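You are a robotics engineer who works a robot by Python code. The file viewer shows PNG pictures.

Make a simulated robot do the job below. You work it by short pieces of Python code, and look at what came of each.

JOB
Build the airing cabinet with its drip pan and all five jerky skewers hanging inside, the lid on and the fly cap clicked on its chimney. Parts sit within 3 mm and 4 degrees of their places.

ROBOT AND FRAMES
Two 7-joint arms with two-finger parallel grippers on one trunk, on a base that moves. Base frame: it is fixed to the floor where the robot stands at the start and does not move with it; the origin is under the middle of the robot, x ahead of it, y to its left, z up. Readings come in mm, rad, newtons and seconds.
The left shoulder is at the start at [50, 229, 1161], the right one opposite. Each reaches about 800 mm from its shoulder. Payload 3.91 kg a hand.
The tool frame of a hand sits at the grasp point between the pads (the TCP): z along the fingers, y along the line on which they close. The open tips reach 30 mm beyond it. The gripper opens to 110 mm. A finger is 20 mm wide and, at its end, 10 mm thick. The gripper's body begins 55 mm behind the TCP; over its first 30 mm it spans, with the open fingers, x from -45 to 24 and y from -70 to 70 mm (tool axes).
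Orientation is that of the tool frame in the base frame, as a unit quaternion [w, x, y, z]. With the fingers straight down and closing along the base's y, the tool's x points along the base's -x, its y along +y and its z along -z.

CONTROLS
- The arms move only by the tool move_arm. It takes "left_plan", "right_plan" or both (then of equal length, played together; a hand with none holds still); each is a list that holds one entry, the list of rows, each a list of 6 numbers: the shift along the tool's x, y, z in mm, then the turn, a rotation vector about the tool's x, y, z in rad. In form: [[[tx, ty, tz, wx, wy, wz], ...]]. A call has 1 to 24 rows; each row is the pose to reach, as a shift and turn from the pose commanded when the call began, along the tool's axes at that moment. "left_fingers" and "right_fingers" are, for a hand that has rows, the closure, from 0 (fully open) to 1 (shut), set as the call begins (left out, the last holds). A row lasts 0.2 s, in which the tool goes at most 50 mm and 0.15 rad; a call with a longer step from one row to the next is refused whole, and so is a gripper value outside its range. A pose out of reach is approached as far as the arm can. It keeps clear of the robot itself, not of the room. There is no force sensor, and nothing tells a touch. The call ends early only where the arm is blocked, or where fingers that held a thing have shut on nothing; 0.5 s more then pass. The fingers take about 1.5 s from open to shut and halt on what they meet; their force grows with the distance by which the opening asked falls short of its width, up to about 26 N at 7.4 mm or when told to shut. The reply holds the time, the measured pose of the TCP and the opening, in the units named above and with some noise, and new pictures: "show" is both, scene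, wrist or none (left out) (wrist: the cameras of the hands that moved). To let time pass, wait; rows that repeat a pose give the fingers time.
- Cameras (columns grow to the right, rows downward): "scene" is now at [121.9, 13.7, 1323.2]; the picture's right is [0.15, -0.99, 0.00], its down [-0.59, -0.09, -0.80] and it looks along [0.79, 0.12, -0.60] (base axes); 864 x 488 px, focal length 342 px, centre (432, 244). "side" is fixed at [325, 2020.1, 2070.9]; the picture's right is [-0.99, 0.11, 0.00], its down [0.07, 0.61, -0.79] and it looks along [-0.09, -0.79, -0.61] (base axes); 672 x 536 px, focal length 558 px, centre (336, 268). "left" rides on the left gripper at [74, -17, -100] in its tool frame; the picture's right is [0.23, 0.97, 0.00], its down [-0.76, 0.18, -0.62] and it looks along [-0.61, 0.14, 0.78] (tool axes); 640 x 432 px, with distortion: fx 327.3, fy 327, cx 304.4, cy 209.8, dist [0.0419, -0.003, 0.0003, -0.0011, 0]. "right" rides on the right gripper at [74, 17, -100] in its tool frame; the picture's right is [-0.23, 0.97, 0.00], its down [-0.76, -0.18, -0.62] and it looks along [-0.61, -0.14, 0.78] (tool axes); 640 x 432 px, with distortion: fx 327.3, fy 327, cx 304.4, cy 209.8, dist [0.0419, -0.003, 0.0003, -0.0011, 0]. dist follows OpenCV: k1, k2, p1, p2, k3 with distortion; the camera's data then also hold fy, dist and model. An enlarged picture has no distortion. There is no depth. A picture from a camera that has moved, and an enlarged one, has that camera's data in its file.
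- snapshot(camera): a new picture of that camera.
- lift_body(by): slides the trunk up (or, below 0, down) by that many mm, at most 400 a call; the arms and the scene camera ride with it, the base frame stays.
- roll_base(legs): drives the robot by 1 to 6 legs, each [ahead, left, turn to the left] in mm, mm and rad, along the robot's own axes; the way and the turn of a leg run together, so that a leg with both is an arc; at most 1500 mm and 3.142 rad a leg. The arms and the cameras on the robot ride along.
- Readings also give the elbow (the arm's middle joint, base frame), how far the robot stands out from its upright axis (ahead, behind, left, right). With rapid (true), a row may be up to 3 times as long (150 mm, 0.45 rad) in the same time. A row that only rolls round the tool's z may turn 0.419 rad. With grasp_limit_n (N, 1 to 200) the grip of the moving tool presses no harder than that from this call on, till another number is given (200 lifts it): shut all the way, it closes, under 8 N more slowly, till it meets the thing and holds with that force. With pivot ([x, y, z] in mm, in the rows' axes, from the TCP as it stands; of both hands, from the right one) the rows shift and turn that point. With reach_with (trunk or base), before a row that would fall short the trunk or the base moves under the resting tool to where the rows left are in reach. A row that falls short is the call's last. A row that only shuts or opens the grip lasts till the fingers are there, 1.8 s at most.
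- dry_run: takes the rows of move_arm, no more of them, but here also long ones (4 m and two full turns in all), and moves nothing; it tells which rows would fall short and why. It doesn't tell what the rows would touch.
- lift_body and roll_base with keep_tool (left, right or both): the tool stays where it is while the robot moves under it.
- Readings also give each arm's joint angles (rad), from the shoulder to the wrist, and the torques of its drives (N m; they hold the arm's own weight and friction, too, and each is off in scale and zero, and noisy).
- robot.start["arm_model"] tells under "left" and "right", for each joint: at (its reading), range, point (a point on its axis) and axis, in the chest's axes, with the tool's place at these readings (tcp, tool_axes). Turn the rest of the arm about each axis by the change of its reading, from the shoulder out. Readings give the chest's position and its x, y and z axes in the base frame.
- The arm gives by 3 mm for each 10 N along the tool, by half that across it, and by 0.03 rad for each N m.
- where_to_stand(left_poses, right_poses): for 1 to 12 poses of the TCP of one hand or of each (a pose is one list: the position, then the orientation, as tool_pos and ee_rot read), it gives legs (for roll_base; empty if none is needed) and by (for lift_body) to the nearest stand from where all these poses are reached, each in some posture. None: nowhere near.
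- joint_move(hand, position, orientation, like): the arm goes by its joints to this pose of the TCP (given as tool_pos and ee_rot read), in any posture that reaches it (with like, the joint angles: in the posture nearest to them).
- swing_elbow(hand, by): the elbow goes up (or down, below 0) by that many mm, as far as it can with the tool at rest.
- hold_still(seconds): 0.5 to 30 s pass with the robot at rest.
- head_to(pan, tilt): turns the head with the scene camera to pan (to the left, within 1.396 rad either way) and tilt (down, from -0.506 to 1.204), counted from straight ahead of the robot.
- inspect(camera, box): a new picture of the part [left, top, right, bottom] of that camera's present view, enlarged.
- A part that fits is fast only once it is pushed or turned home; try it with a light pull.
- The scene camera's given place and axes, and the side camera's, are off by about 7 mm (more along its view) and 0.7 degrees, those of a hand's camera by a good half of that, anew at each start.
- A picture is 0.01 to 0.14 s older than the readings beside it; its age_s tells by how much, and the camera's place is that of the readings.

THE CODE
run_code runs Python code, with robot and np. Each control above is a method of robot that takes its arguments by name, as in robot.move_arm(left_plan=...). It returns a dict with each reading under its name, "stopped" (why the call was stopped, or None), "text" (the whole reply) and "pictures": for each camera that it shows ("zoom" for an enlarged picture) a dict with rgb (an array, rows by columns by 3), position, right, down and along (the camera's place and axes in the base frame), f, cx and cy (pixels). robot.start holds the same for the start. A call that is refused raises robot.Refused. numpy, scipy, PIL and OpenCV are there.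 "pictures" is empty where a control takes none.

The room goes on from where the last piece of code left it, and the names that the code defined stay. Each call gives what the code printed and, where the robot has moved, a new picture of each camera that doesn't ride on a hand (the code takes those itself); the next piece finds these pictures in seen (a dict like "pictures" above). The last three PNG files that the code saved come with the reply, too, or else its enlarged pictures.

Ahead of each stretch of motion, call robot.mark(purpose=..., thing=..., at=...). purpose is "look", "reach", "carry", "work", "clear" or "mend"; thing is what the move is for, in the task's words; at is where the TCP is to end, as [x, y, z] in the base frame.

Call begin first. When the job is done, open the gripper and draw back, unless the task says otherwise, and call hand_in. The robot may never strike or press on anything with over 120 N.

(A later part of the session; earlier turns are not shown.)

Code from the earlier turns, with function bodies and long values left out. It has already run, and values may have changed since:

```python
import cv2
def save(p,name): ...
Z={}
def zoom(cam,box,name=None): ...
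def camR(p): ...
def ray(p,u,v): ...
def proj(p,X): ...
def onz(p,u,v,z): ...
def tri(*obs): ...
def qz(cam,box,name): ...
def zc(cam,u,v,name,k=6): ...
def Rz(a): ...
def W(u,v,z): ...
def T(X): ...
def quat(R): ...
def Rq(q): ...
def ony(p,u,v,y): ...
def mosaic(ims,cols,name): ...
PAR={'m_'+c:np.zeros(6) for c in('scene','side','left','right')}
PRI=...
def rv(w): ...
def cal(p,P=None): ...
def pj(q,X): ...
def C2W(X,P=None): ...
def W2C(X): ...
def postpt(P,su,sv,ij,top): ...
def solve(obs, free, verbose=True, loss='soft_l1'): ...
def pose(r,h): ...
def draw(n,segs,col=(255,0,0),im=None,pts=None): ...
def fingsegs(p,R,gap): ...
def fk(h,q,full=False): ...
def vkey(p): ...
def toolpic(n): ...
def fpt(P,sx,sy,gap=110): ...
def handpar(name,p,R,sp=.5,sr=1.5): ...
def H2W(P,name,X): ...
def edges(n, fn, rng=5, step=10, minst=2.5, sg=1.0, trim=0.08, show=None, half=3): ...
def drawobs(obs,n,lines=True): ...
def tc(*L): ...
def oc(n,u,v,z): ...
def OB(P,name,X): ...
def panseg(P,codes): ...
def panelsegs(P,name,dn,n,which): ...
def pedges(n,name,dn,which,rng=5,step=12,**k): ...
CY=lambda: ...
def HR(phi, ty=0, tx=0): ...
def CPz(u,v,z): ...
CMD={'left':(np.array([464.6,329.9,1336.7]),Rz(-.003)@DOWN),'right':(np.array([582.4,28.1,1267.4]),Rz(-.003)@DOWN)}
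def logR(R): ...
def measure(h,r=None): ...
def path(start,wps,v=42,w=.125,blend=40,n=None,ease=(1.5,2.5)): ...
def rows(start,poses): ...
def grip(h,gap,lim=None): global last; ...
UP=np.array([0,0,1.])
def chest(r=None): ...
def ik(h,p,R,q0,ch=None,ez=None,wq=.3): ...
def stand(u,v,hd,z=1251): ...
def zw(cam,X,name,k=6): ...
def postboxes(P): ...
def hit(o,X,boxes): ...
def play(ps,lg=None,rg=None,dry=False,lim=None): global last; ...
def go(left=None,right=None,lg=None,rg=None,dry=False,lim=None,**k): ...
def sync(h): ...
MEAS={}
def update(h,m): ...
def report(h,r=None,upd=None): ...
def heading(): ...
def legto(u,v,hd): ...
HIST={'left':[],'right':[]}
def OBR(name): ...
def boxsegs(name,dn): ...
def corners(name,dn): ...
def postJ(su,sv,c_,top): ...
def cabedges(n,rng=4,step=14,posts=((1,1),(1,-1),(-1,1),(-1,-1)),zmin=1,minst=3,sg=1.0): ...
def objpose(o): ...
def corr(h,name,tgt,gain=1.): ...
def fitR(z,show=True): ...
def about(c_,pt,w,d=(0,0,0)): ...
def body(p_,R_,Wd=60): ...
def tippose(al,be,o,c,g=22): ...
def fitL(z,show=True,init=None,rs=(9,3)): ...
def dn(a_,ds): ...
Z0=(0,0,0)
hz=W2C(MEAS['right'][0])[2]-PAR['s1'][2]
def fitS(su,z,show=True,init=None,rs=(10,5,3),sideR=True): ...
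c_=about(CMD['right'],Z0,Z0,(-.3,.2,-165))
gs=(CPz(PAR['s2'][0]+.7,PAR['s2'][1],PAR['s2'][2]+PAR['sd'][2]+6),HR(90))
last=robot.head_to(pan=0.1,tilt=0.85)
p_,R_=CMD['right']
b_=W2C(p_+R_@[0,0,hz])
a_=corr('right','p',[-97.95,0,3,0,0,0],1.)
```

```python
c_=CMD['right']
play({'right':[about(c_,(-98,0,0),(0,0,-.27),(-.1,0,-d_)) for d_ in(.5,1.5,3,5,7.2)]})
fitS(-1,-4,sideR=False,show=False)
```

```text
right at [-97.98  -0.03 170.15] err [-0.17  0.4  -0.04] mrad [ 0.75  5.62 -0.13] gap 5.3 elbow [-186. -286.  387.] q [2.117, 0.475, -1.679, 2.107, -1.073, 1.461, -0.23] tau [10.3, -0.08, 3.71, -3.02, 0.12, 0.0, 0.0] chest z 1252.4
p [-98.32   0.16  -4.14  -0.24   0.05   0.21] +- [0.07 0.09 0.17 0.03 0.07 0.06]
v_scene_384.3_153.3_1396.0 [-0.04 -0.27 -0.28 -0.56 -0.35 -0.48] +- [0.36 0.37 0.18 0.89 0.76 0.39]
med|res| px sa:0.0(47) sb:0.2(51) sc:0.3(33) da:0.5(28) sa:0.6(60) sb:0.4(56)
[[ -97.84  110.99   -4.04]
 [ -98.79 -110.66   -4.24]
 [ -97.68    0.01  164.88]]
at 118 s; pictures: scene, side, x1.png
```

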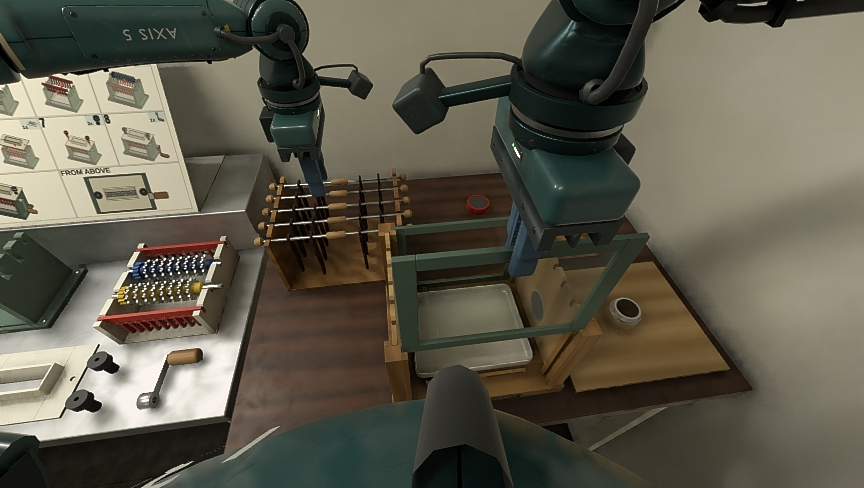

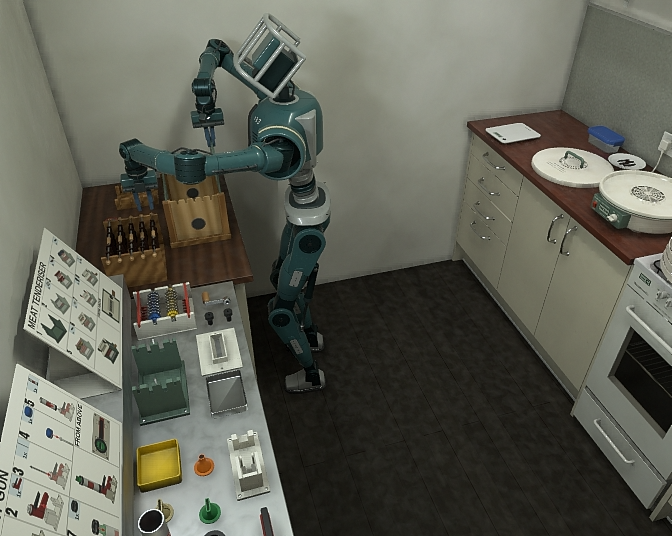

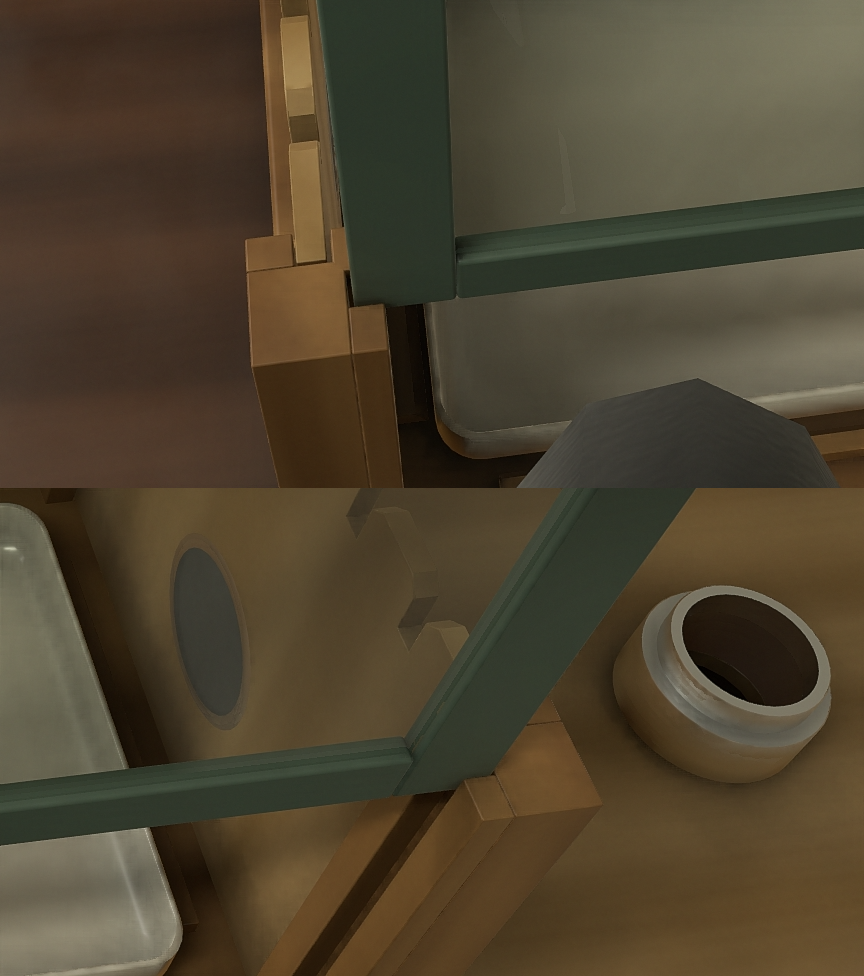

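```python
c_=about(CMD['right'],(-98,0,100),(0,-.12,.1),(0,0,-165.4))
robot.mark(purpose='work',thing='second screen panel',at=list(map(float,c_[0])))
go(right=[c_],v=18,ease=(2,4))
assert abs((MEAS['right'][0]-c_[0])[2])<2.5
robot.mark(purpose='clear',thing='second screen panel',at=list(map(float,c_[0]+UP*60)))
grip('right',28);update('right',MEAS['right'])
zw('scene',CPz(220,205,-90),'k1',3.6);zw('side',CPz(235,205,-66),'k2',6);zw('left',CPz(220,205,-66),'k3',1);zw('scene',CPz(220,205,-66),'k4',5.2)
mosaic(['k1','k4'],1,'x1.png');mosaic(['k2','k3'],2,'x2.png');mosaic(['s1_sk'],1,'x3.png')
```

```text
13 rows: every row is in reach
right at [-97.56   1.15   5.21] err [0.4  1.58 0.42] mrad [0.72 3.16 1.31] gap 5.3 elbow [-138. -273.  309.] q [1.847, 0.389, -1.988, 2.185, -1.531, 1.176, -0.073] tau [10.86, 0.28, 3.89, -0.48, 0.03, -0.07, -0.03] chest z 1252.3
stopped None t 121.8
right at [-98.02   0.94   5.08] err [-0.06  1.38  0.28] mrad [-1.12  2.47  0.93] gap 28.4 elbow [-137. -273.  310.] q [1.845, 0.387, -1.99, 2.185, -1.534, 1.176, -0.072] tau [11.15, 0.44, 3.73, -1.04, 0.04, 0.04, 0.06] chest z 1252.3
at 122 s; pictures: scene, side, x1.png, x2.png, x3.png
```

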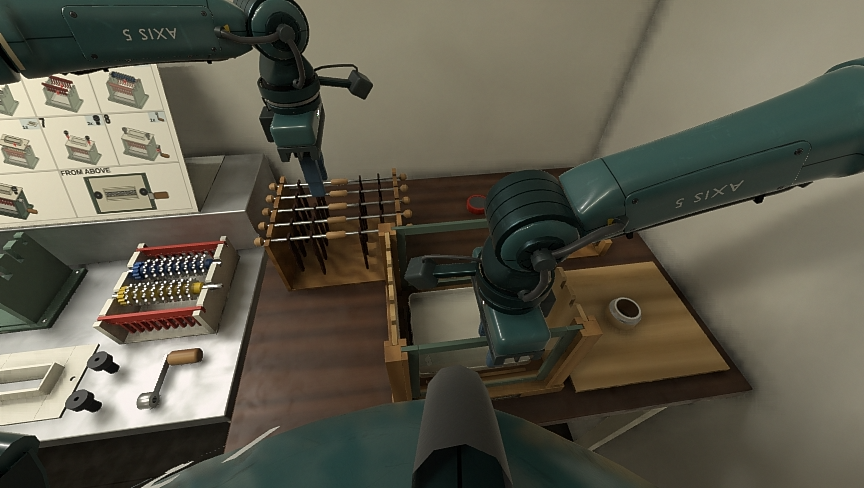

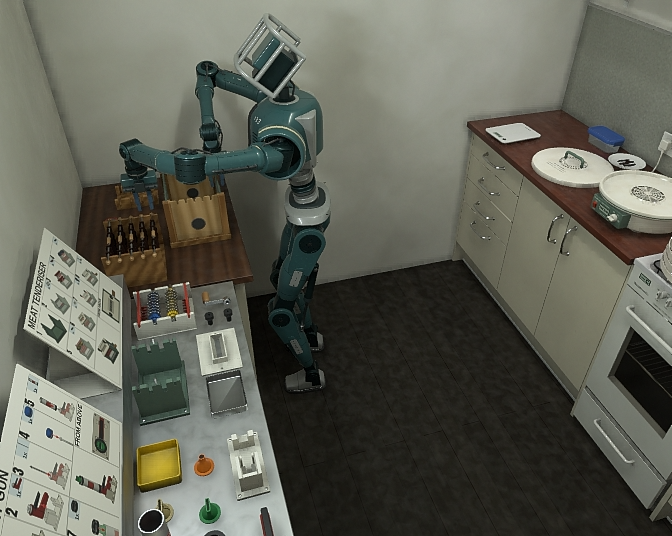

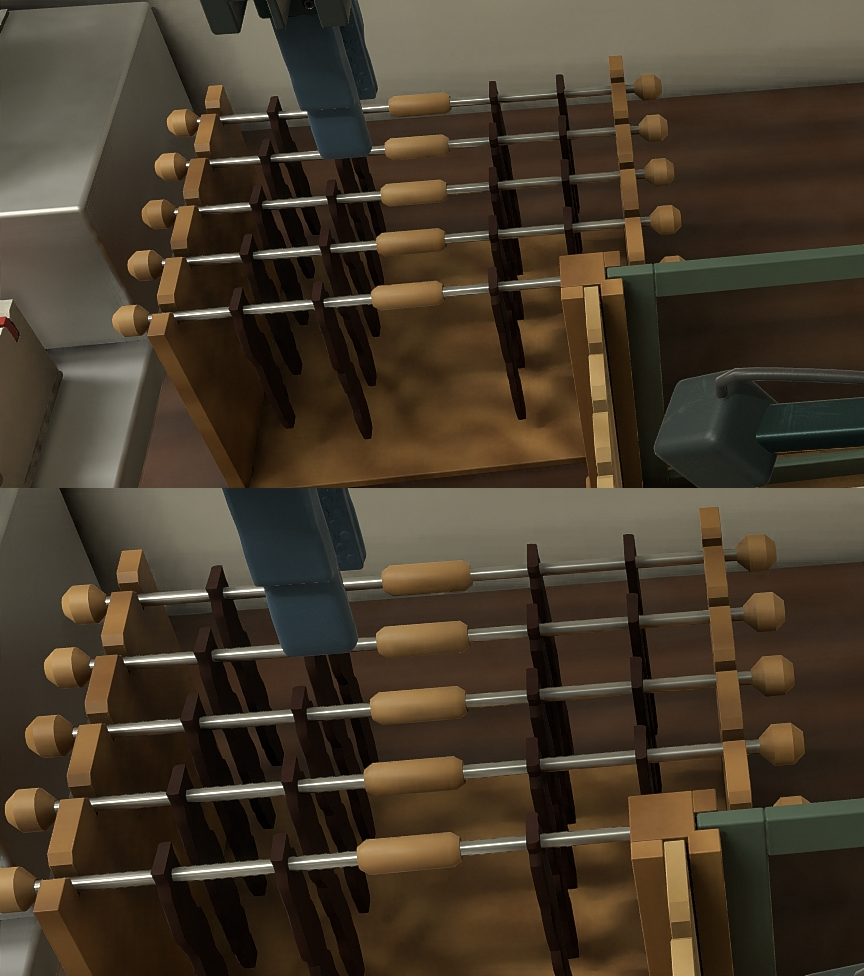

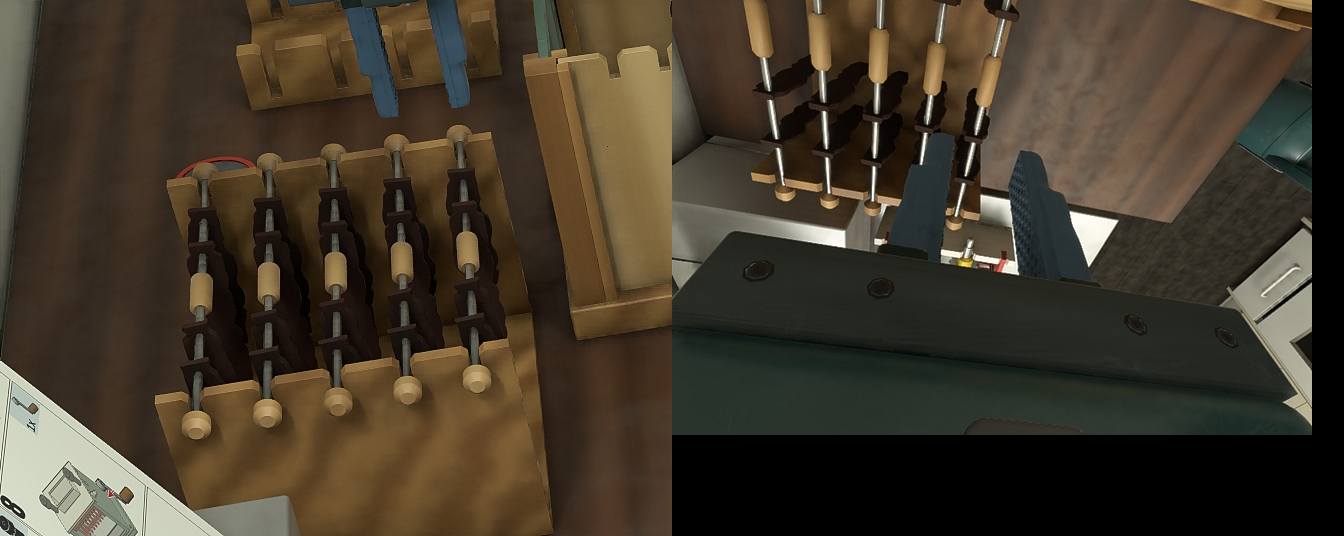

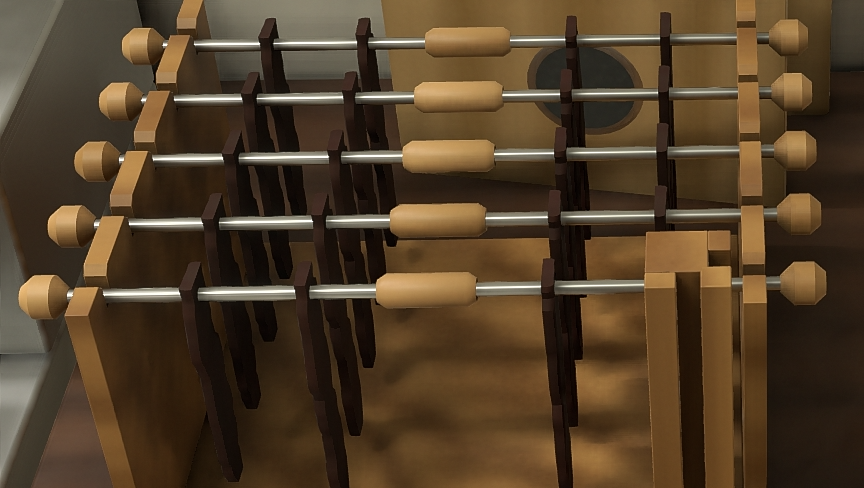

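```python
G_={'s1_sk':[(426,289.5),(438,220),(449,156),(459,96.5),(467.5,41.5)],'k4':[(409.5,364.5),(414,287.5),(418.5,217),(422.5,151),(426.5,89)],'k2':[(467,250),(402,261),(335.5,271),(268.5,282),(200.5,293)]}
SK=[]
for i in range(5):
    X,e_=tc(*[(n,*G_[n][i]) for n in G_]);SK.append(X);print(X,e_)
zs=np.mean([x[2] for x in SK])
for i,(l,r_) in enumerate([((43,297),(803,283)),((72,226),(799,214)),((97,161),(795,151)),((120,101),(791,91.5)),((143,46),(789,37))]):print(oc('s1_sk',*l,zs),oc('s1_sk',*r_,zs))
print('knob inner',oc('s1_sk',68,296,zs),oc('s1_sk',779,283,zs),'outer',oc('s1_sk',827,283,zs),'grip',oc('s1_sk',376,290,zs),oc('s1_sk',476,289,zs))
q=cal('s1_sk');mm=((CPz(*SK[0])-q['position'])@q['along'])/q['f'];print('grip dia',35*mm,'rod',13*mm,'knob',45*mm)
def onu(n,u,v,U):
    o,d=ray(cal(n),u,v);o=W2C(o);d=d@Rz(CY());return o+d*(U-o[0])/d[0]
def onv(n,u,v,V):
    o,d=ray(cal(n),u,v);o=W2C(o);d=d@Rz(CY());return o+d*(V-o[1])/d[1]
for p_ in((289,428),(367,438),(521,419)):print('strip end',onu('k1',*p_,SK[0][0]-4))
for p_ in((359,67),(374,67),(429,67),(443,67),(499,67),(513,67),(569,67),(583,67),(639,67),(653,67),(292,35),(718,35),(499,42),(492,35)):print('notch',onu('s1_wall',*p_,428)-[0,145.8,-24.2])
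PAR['wl']=np.array([0,118,-169.1,90,0,0.]);PAR['wr']=np.array([0,-118,-169.1,90,0,0.])
zw('side',CPz(0,60,-10),'n1',6);save(cv2.resize(Z['n1']['rgb'][130:400,130:550],None,fx=3,fy=3,interpolation=cv2.INTER_CUBIC),'x1.png')
```

```text
[159.72 210.09 -65.04] [0.6, 0.2, 0.8]
[197.16 210.16 -65.27] [0.5, 0.1, 0.5]
[234.6  210.06 -65.28] [0.5, 0.2, 0.7]
[272.34 210.12 -65.48] [0.4, 0.3, 0.6]
[310.23 210.25 -65.6 ] [0.5, 0.1, 0.5]
[158.95 340.69 -65.33] [159.    79.97 -65.33]
[196.6  340.36 -65.33] [196.42  79.91 -65.33]
[234.13 340.61 -65.33] [233.56  79.99 -65.33]
[271.71 340.89 -65.33] [271.56  80.16 -65.33]
[308.94 340.4  -65.33] [309.17  79.65 -65.33]
knob inner [159.23 332.3  -65.33] [159.23  88.31 -65.33] outer [158.77  71.62 -65.33] grip [159.42 227.47 -65.33] [158.99 193.1  -65.33]
grip dia 12.094147271519576 rod 4.492111843707271 knob 15.549617920525169
strip end [ 155.72  290.13 -154.74]
strip end [ 155.72  252.6  -170.43]
strip end [ 155.72  168.43 -167.69]
notch [428.    63.92 -15.05]
notch [428.    57.49 -15.12]
notch [428.    33.86 -15.37]
notch [428.    27.84 -15.44]
notch [428.     3.71 -15.7 ]
notch [428.    -2.33 -15.77]
notch [428.   -26.53 -16.03]
notch [428.   -32.59 -16.09]
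notch [428.   -56.87 -16.36]
notch [428.   -62.95 -16.42]
notch [428.    91.02   0.72]
notch [428.   -90.89  -1.1 ]
notch [428.     3.2   -3.53]
notch [428.     6.04  -0.13]
at 122 s; pictures: x1.png
```

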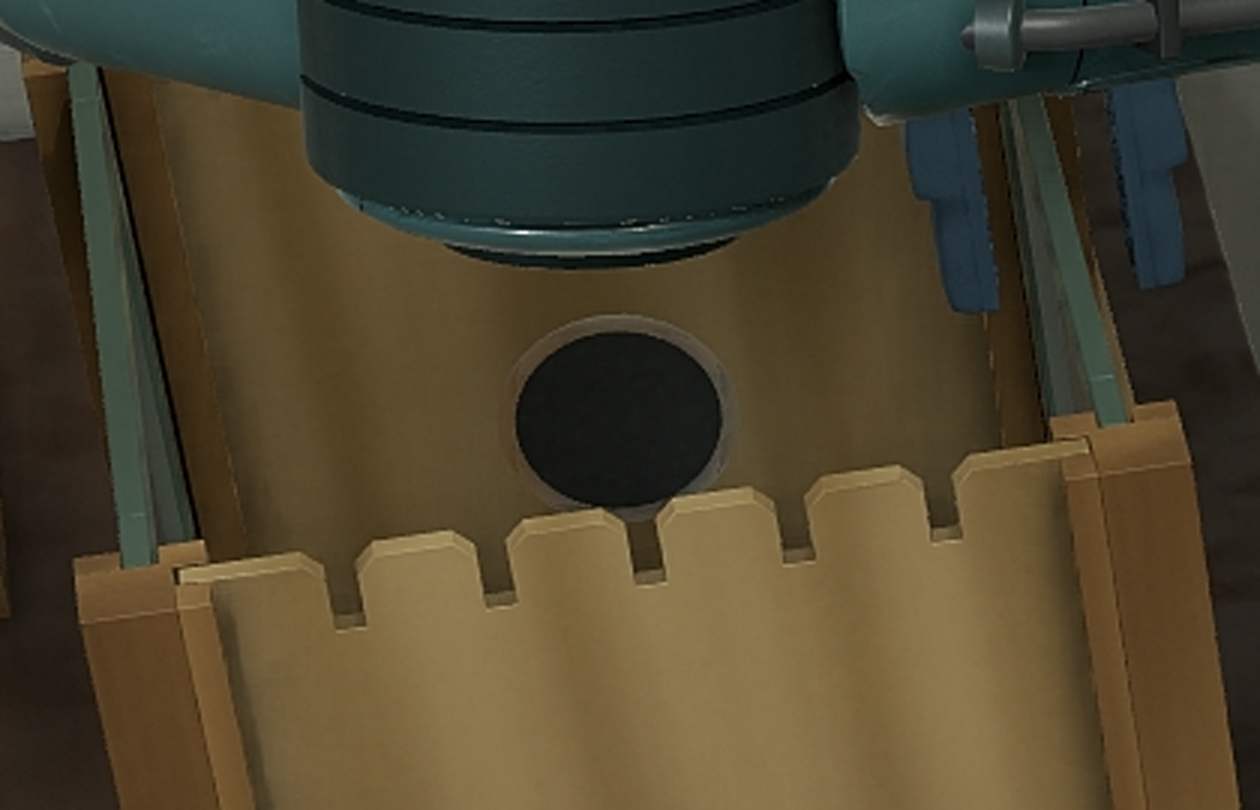

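```python
for u_,v_ in((351,630),(501,607),(650,584),(799,563),(946,541)):print(onv('n1',130+u_/3,130+v_/3,121))
SKU=[159.5,197,234.5,272.1,309.8];TX=[0,0,3,7,11];SLOT=[60.2,30.1,0,-30.1,-60.2]
def skpose(u,v,z,tx):
    R_=HR(270,tx=tx);return CPz(u,v,z)-R_[:,2]*20,R_
g_=skpose(SKU[0],210.1,-65.3,0)
robot.mark(purpose='reach',thing='first jerky skewer',at=list(map(float,g_[0])))
pr=path(CMD['right'],[(CMD['right'][0]+UP*62,CMD['right'][1],28),(CPz(110,-265,70),HR(90))],v=44)
pl=path(CMD['left'],[(g_[0]+UP*50,g_[1],20),g_],v=26,ease=(1.5,4))
if play({'left':pl,'right':pr},dry=True):play({'left':pl,'right':pr},lg=24)
grip('left',0)
zw('left',CPz(SKU[0],210,-65),'k3',1.5);zw('scene',CPz(0,0,-20),'k1',2.3);mosaic(['k3','k1'],2,'x1.png')
```

```text
[ 59.92 121.   -16.23]
[ 29.95 121.   -16.  ]
[ -0.03 121.   -15.74]
[-30.12 121.   -15.94]
[-60.06 121.   -15.84]
12 rows: every row is in reach
left at [158.79 210.06 -46.05] err [-0.71 -0.04 -0.75] mrad [ 1.68 -1.7  -2.14] gap 23.7 elbow [  9. 450. 245.] q [1.632, 0.667, -1.958, 1.525, -1.508, 1.222, -0.492] tau [14.33, -0.1, 5.71, -0.64, -0.04, -0.06, -0.02] chest z 1252.1
right at [ 110.54 -265.72   69.3 ] err [ 0.54 -0.72 -0.7 ] mrad [-2.3   1.18 -3.56] gap 28.4 elbow [-177. -327.  289.] q [1.806, 0.616, -1.936, 1.187, -1.306, 1.44, -1.292] tau [16.07, -0.61, 3.54, -1.33, -0.03, -0.08, 0.04] chest z 1252.1
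stopped None t 125.4
left at [158.86 210.14 -45.95] err [-0.64  0.04 -0.65] mrad [ 1.62 -1.73 -2.06] gap 10.7 elbow [  9. 450. 245.] q [1.632, 0.667, -1.958, 1.525, -1.508, 1.222, -0.492] tau [14.27, -0.28, 5.41, -0.44, -0.05, -0.04, 0.02] chest z 1252.1
at 125 s; pictures: scene, side, x1.png
```

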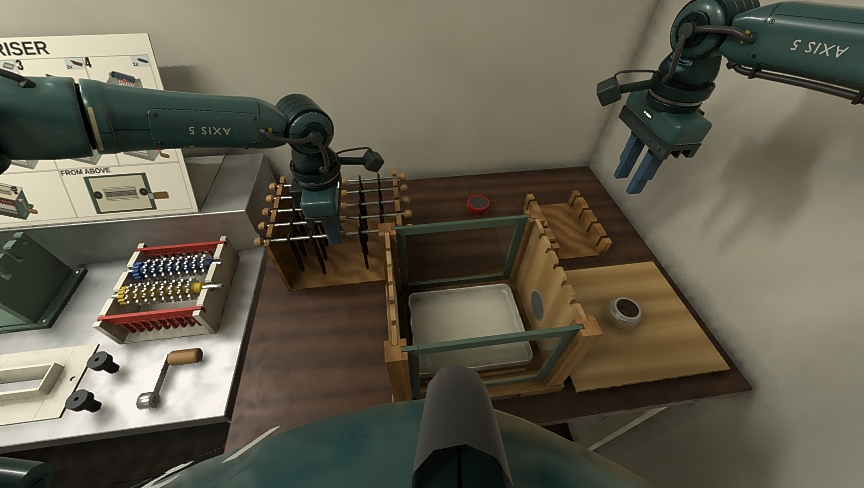

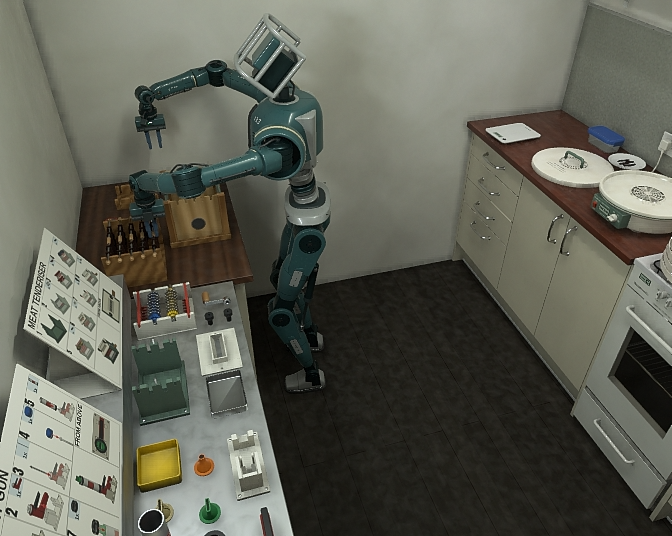

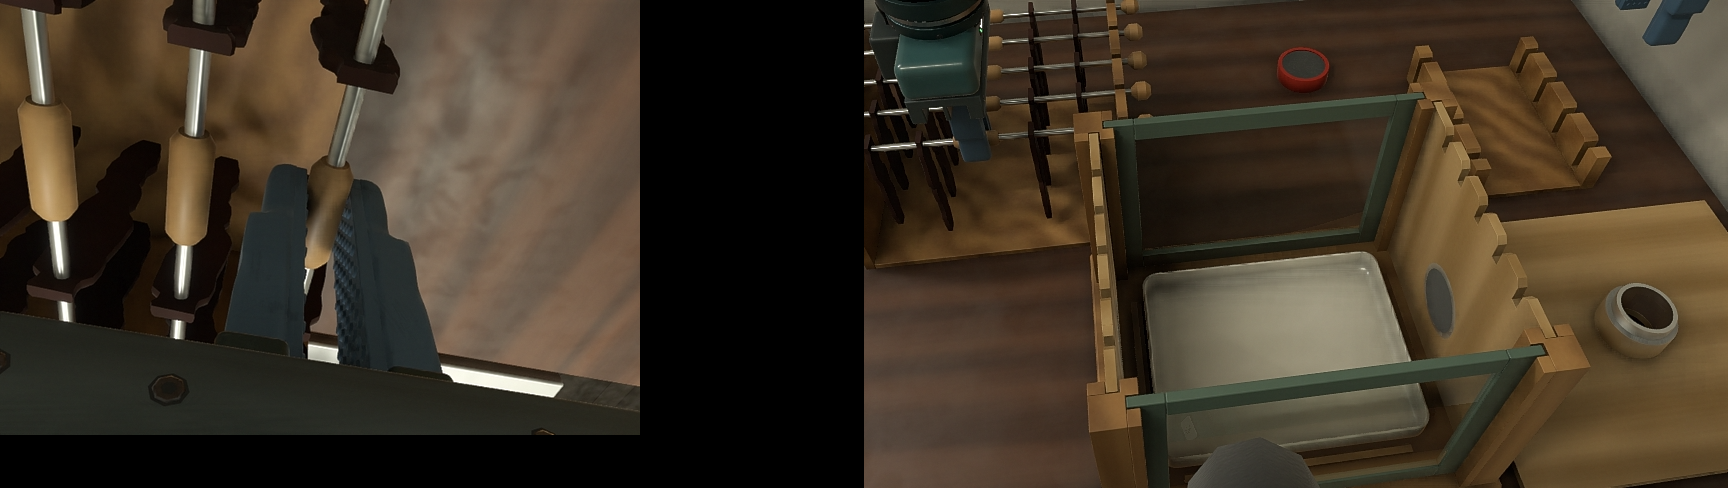

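```python
from scipy.spatial import ConvexHull
th_=np.linspace(0,2*np.pi,24,endpoint=False)
def revY(prof):return np.array([[r_*np.cos(t),y,r_*np.sin(t)] for y,r_ in prof for t in th_])
def hullsegs(n,name,X):
    uv=pj(cal(n),OB(PAR,name,X));hv=ConvexHull(uv).vertices;return np.stack([X[hv],X[np.roll(hv,-1)]],1)
def hedges(n,name,X,rng=5,step=8,minlen=0,**k):
    L=hullsegs(n,name,X);L=L[np.linalg.norm(L[:,0]-L[:,1],axis=1)>minlen];return edges(n,lambda P:OB(P,name,L),rng,step,half=1,**k)
KN=[revY([(s_*122,3.6),(s_*126.5,7.8),(s_*134,7.8),(s_*138.3,3.6)]) for s_ in(1,-1)]
RD=[revY([(s_*86,2.1),(s_*112,2.1)]) for s_ in(1,-1)]+[revY([(s_*48,2.1),(s_*74,2.1)]) for s_ in(1,-1)]
PAR['k']=np.array([SKU[1],210.1,-65.3,0,0,0])
save(draw('s1_sk',np.concatenate([OB(PAR,'k',hullsegs('s1_sk','k',X)) for X in KN+RD])),'x3.png')
def fitK(u,z,show=True):
    PAR['k']=np.array([u,0,z,0,0,0.]);PRI['k']=(PAR['k'].copy(),np.array([3,3,2,1,1,.01]))
    zw('scene',CPz(u,105,z),'sa',6);zw('scene',CPz(u,-105,z),'sb',6);zw('side',CPz(u,20,z),'da',6);zw('scene',CPz(0,0,0),'sc',2.6)
    for rng in(9,5,3):
        ob=[hedges('sa','k',KN[0],rng),hedges('sb','k',KN[1],rng),hedges('sa','k',RD[0],rng,minlen=10),hedges('sb','k',RD[1],rng,minlen=10),hedges('sa','k',RD[2],rng,minlen=10),hedges('sb','k',RD[3],rng,minlen=10),hedges('da','k',KN[0],max(2,rng/2.5),4),hedges('da','k',RD[0],2,4,minlen=10),cabedges('sc',2,10,zmin=.2)]
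        solve(ob,['k'],rng==3)
    print('ends',W2C(OB(PAR,'k',[[0,118,0],[0,-118,0]])).round(1).tolist())
    if show:mosaic([drawobs(ob,'sa')[100:390,200:660],drawobs(ob,'sb')[100:390,200:660],drawobs(ob,'da')[150:440,100:560],cv2.resize(Z['sc']['rgb'],(460,260))],2,'x1.png')
ORD=['first','second','third','fourth','fifth']
def carryK(i):
    robot.mark(purpose='carry',thing=ORD[i]+' jerky skewer',at=list(map(float,skpose(SLOT[i],0,-13.7,TX[i])[0])))
    go(left=[skpose(SKU[i],210.1,138,TX[i])+(35,),skpose(SLOT[i],0,138,TX[i])+(25,),skpose(SLOT[i],0,13,TX[i])],v=36,ease=(3,4))
    print('gap',last['left_finger_gap']);fitK(SLOT[i],13)
carryK(0)
```

```text
20 rows: every row is in reach
left at [58.09  0.6  31.82] err [-2.11  0.6  -1.18] mrad [ 0.76 -2.02 -1.31] gap 10.7 elbow [ 17. 290. 296.] q [1.775, 0.14, -1.892, 1.464, -1.335, 1.309, -0.07] tau [14.77, 1.05, 5.7, -1.31, -0.08, -0.07, 0.01] chest z 1252.5
gap 10.7
k [59.25  0.43 10.84 -0.24 -0.3   0.  ] +- [0.19 0.19 0.27 0.1  0.13 0.01]
med|res| px sa:1.1(14) sb:1.3(16) sa:1.9(22) sb:0.7(19) sa:1.8(22) sb:0.6(20) da:0.5(2) da:0.5(8) sc:0.2(98)
ends [[59.7, 118.4, 10.2], [58.8, -117.6, 11.5]]
at 130 s; pictures: scene, side, x3.png, x1.png
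```

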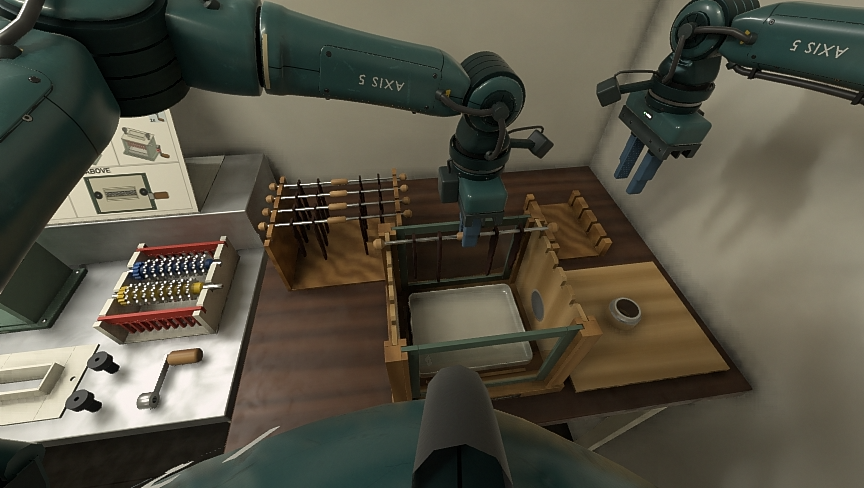

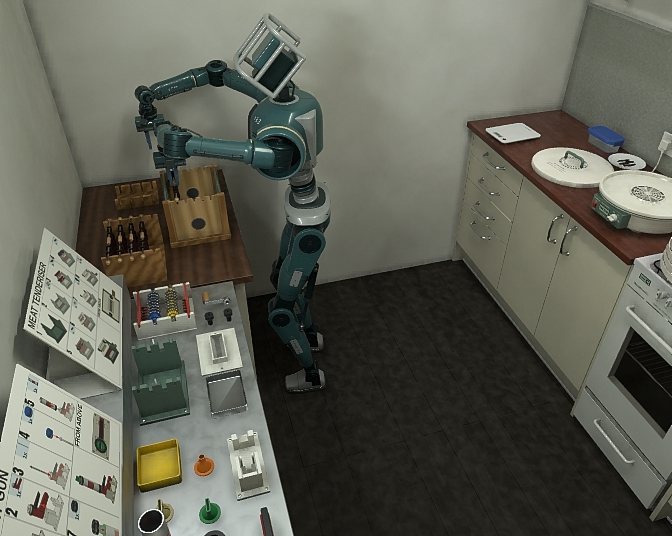

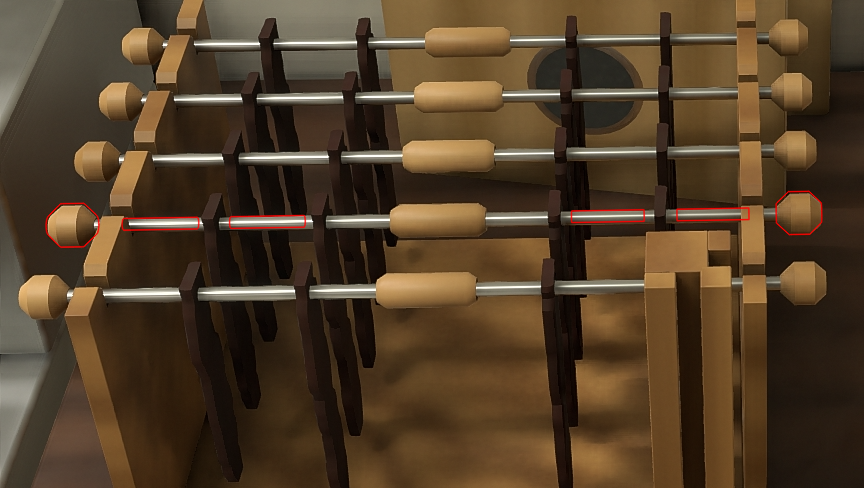

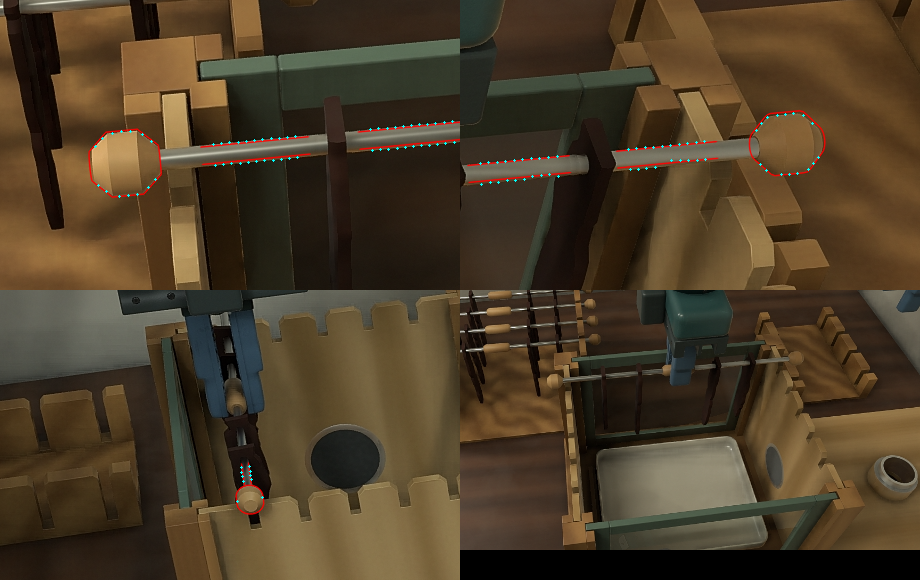

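```python
KN=[revY([(s_*122.5,3.5),(s_*126.5,7.5),(s_*133.7,7.5),(s_*137.7,3.5)]) for s_ in(1,-1)]
RD=[revY([(s_*86,2.5),(s_*112,2.5)]) for s_ in(1,-1)]+[revY([(s_*48,2.5),(s_*74,2.5)]) for s_ in(1,-1)]
def seatK(i):
    a_=corr('left','k',[SLOT[i],0,-13.3,0,0,0],.7)
    play({'left':dn(a_,(20,14,8,3,0))});fitK(SLOT[i],-13.3)
fitK(SLOT[0],12,show=False)
seatK(0)
```

```text
k [59.06  0.46 10.73 -0.27 -0.26  0.  ] +- [0.17 0.17 0.25 0.09 0.11 0.01]
med|res| px sa:0.5(13) sb:0.3(12) sa:0.2(22) sb:0.3(20) sa:0.2(22) sb:0.3(20) da:0.1(2) da:0.1(8) sc:0.2(100)
ends [[59.6, 118.5, 10.2], [58.5, -117.5, 11.3]]
left at [60.65 -0.55  8.52] err [-0.34 -0.16 -0.45] mrad [-2.61 -1.57 -4.68] gap 10.7 elbow [ 20. 285. 282.] q [1.733, 0.127, -1.915, 1.449, -1.367, 1.276, -0.07] tau [14.97, 0.23, 5.61, -1.43, -0.11, -0.07, 0.08] chest z 1252.5
k [ 59.97  -0.17 -12.09  -0.37  -0.39   0.  ] +- [0.19 0.18 0.28 0.11 0.13 0.01]
med|res| px sa:0.4(14) sb:0.4(9) sa:0.3(22) sb:0.2(20) sa:0.2(20) sb:0.3(20) da:0.1(2) da:0.6(8) sc:0.2(103)
ends [[60.7, 117.8, -12.9], [59.2, -118.2, -11.3]]
at 131 s; pictures: scene, side, x1.png
```

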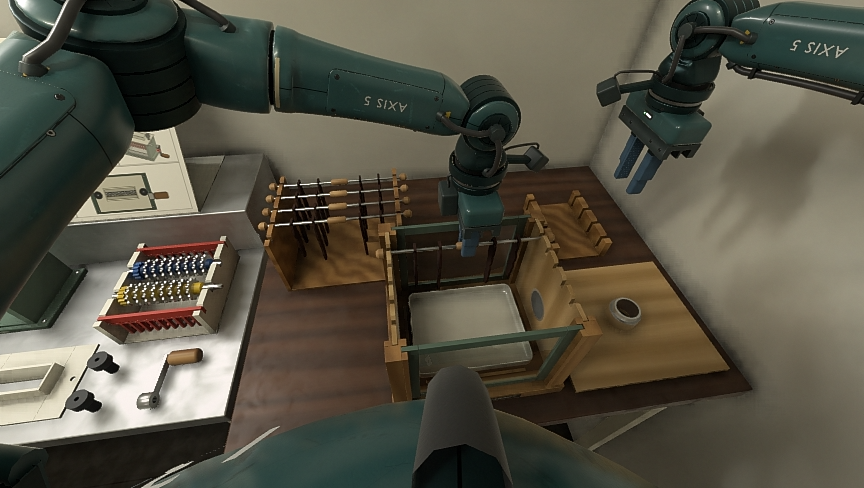

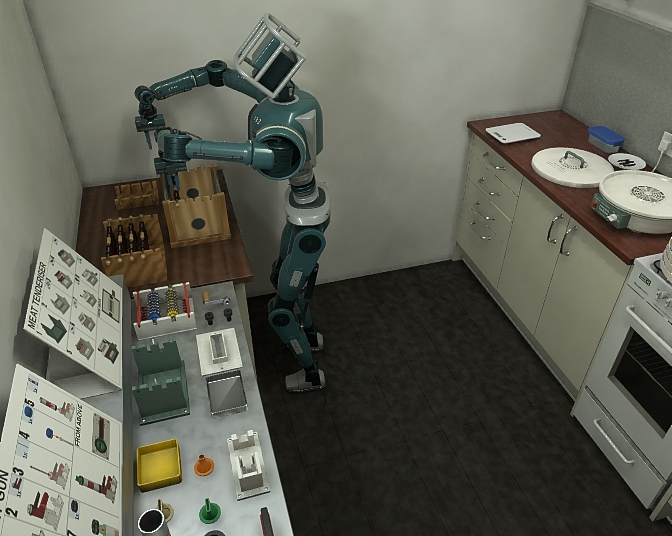

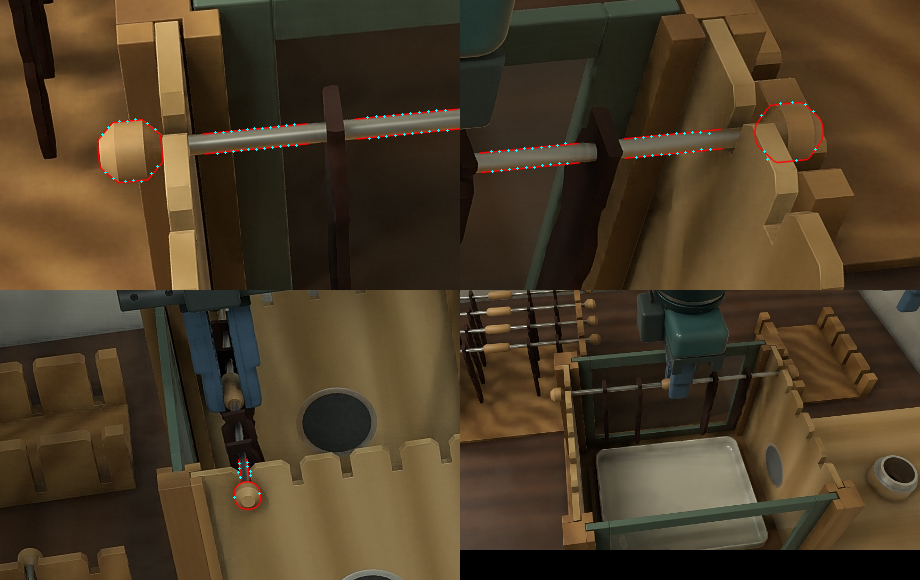

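```python
def fetchK(i):
    robot.mark(purpose='clear',thing=ORD[i-1]+' jerky skewer',at=list(map(float,CMD['left'][0]+UP*58)))
    grip('left',20);update('left',MEAS['left'])
    g_=skpose(SKU[i],210.1,-65.3,TX[i])
    robot.mark(purpose='reach',thing=ORD[i]+' jerky skewer',at=list(map(float,g_[0])))
    go(left=[(CMD['left'][0]+UP*60,CMD['left'][1],28),(g_[0]-g_[1][:,2]*115,g_[1],45),g_],v=40,ease=(2,6),lg=25)
    e_=(MEAS['left'][0]-g_[0])@Rz(CY());assert abs(e_[2])<2.5 and abs(e_[0])<2.5,e_
    grip('left',0);update('left',MEAS['left'])
    assert 9.5<last['left_finger_gap']<12.5
    print('placed one:');fitK(SLOT[i-1],-13.3,show=False)
fetchK(1);carryK(1)
```

```text
stopped None t 131.8
left at [60.18 -1.07  8.59] err [-0.82 -0.67 -0.38] mrad [-1.4  -4.36  3.87] gap 19.9 elbow [ 20. 285. 282.] q [1.735, 0.127, -1.915, 1.449, -1.367, 1.274, -0.059] tau [14.81, 0.49, 5.38, -1.11, -0.06, -0.08, -0.01] chest z 1252.5
15 rows: every row is in reach
left at [197.14 209.96 -44.5 ] err [ 0.14 -0.14  0.8 ] mrad [ 0.78 -3.76 -0.71] gap 25.1 elbow [ 15. 427. 244.] q [1.618, 0.593, -1.962, 1.328, -1.442, 1.227, -0.627] tau [15.34, -0.33, 5.39, -0.71, -0.15, -0.1, 0.06] chest z 1252.3
stopped None t 135.9
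left at [197.26 210.03 -44.4 ] err [ 0.26 -0.07  0.9 ] mrad [ 0.73 -4.09 -0.54] gap 11.0 elbow [ 15. 427. 244.] q [1.62, 0.593, -1.962, 1.328, -1.443, 1.227, -0.625] tau [15.25, -0.52, 5.4, -0.52, 0.01, -0.04, -0.01] chest z 1252.3
placed one:
k [ 60.08  -0.19 -12.55  -0.4   -0.46   0.  ] +- [0.19 0.18 0.28 0.11 0.13 0.01]
med|res| px sa:0.4(13) sb:0.3(9) sa:0.2(21) sb:0.3(18) sa:0.1(20) sb:0.3(19) da:0.3(2) da:0.5(8) sc:0.3(101)
ends [[60.9, 117.8, -13.5], [59.3, -118.2, -11.6]]
21 rows: every row is in reach
left at [29.38  1.63 31.25] err [-0.72  1.63 -1.75] mrad [ 1.99  2.77 -2.36] gap 11.0 elbow [ 17. 288. 307.] q [1.82, 0.138, -1.922, 1.571, -1.309, 1.267, 0.016] tau [14.49, 1.14, 5.85, -1.21, -0.13, -0.04, 0.07] chest z 1252.4
gap 11.0
k [29.49  2.25 11.18 -0.24 -0.23  0.  ] +- [0.15 0.15 0.24 0.08 0.11 0.01]
med|res| px sa:0.3(15) sb:0.3(18) sa:0.3(22) sb:0.5(21) sa:0.3(22) sb:0.2(22) da:0.1(2) da:0.1(8) sc:0.2(104)
ends [[30.0, 120.2, 10.7], [29.0, -115.8, 11.6]]
at 140 s; pictures: scene, side, x1.png
```

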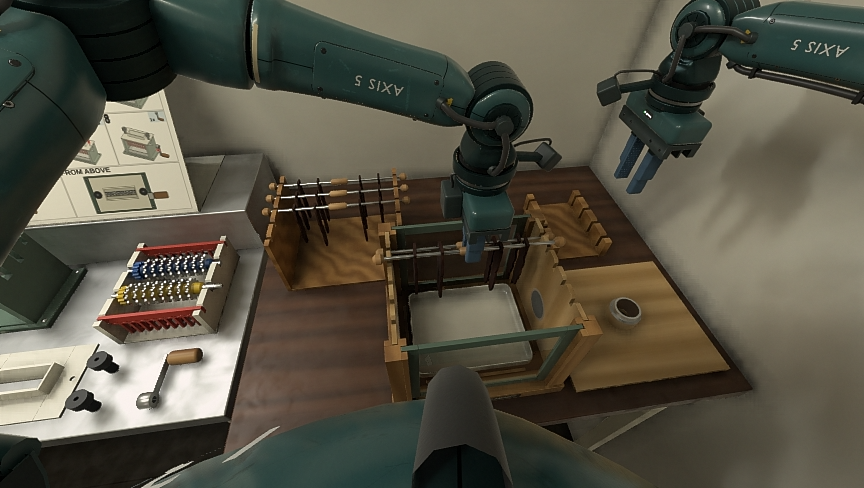

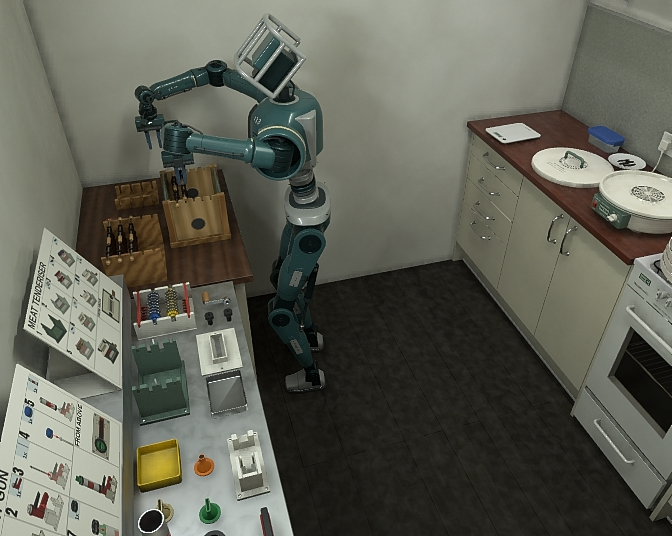

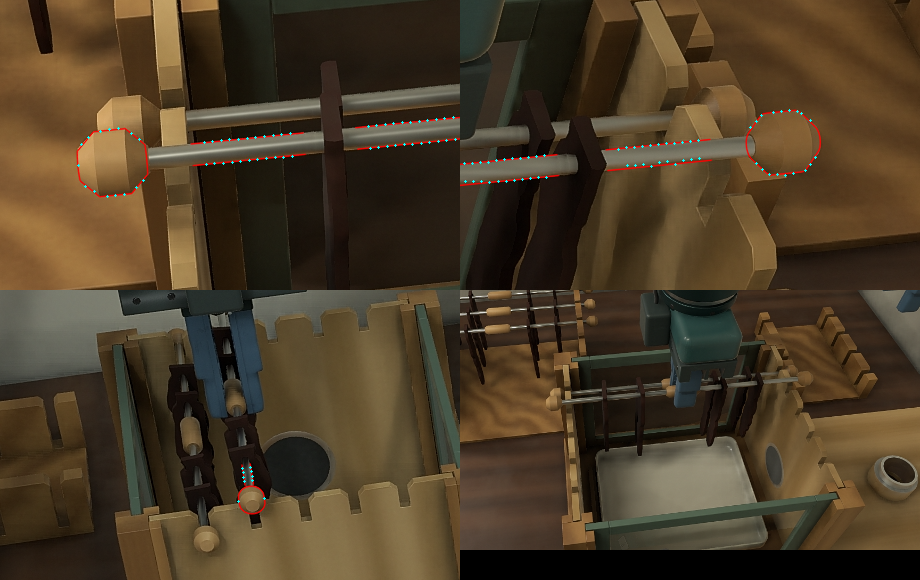

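```python
def seatK(i,g=.65):
    a_=corr('left','k',[SLOT[i]+.2,0,-13.8,-.1,-.1,0],g)
    play({'left':dn(a_,(21,15,8,3,0))});fitK(SLOT[i],-13.3)
seatK(1)
```

```text
left at [29.67 -0.18  8.11] err [-0.96  1.31  0.1 ] mrad [-0.08  0.87 -2.99] gap 11.0 elbow [ 16. 282. 296.] q [1.777, 0.12, -1.948, 1.55, -1.344, 1.232, 0.019] tau [13.06, 0.76, 4.65, -1.33, -0.21, -0.07, 0.0] chest z 1252.5
k [ 29.82  -0.23 -12.1   -0.33  -0.37  -0.  ] +- [0.18 0.17 0.28 0.1  0.14 0.01]
med|res| px sa:0.3(14) sb:0.8(10) sa:0.3(22) sb:0.3(15) sa:0.3(22) sb:0.3(20) da:0.6(2) da:1.0(8) sc:0.2(101)
ends [[30.5, 117.8, -12.9], [29.1, -118.2, -11.3]]
at 142 s; pictures: scene, side, x1.png
```

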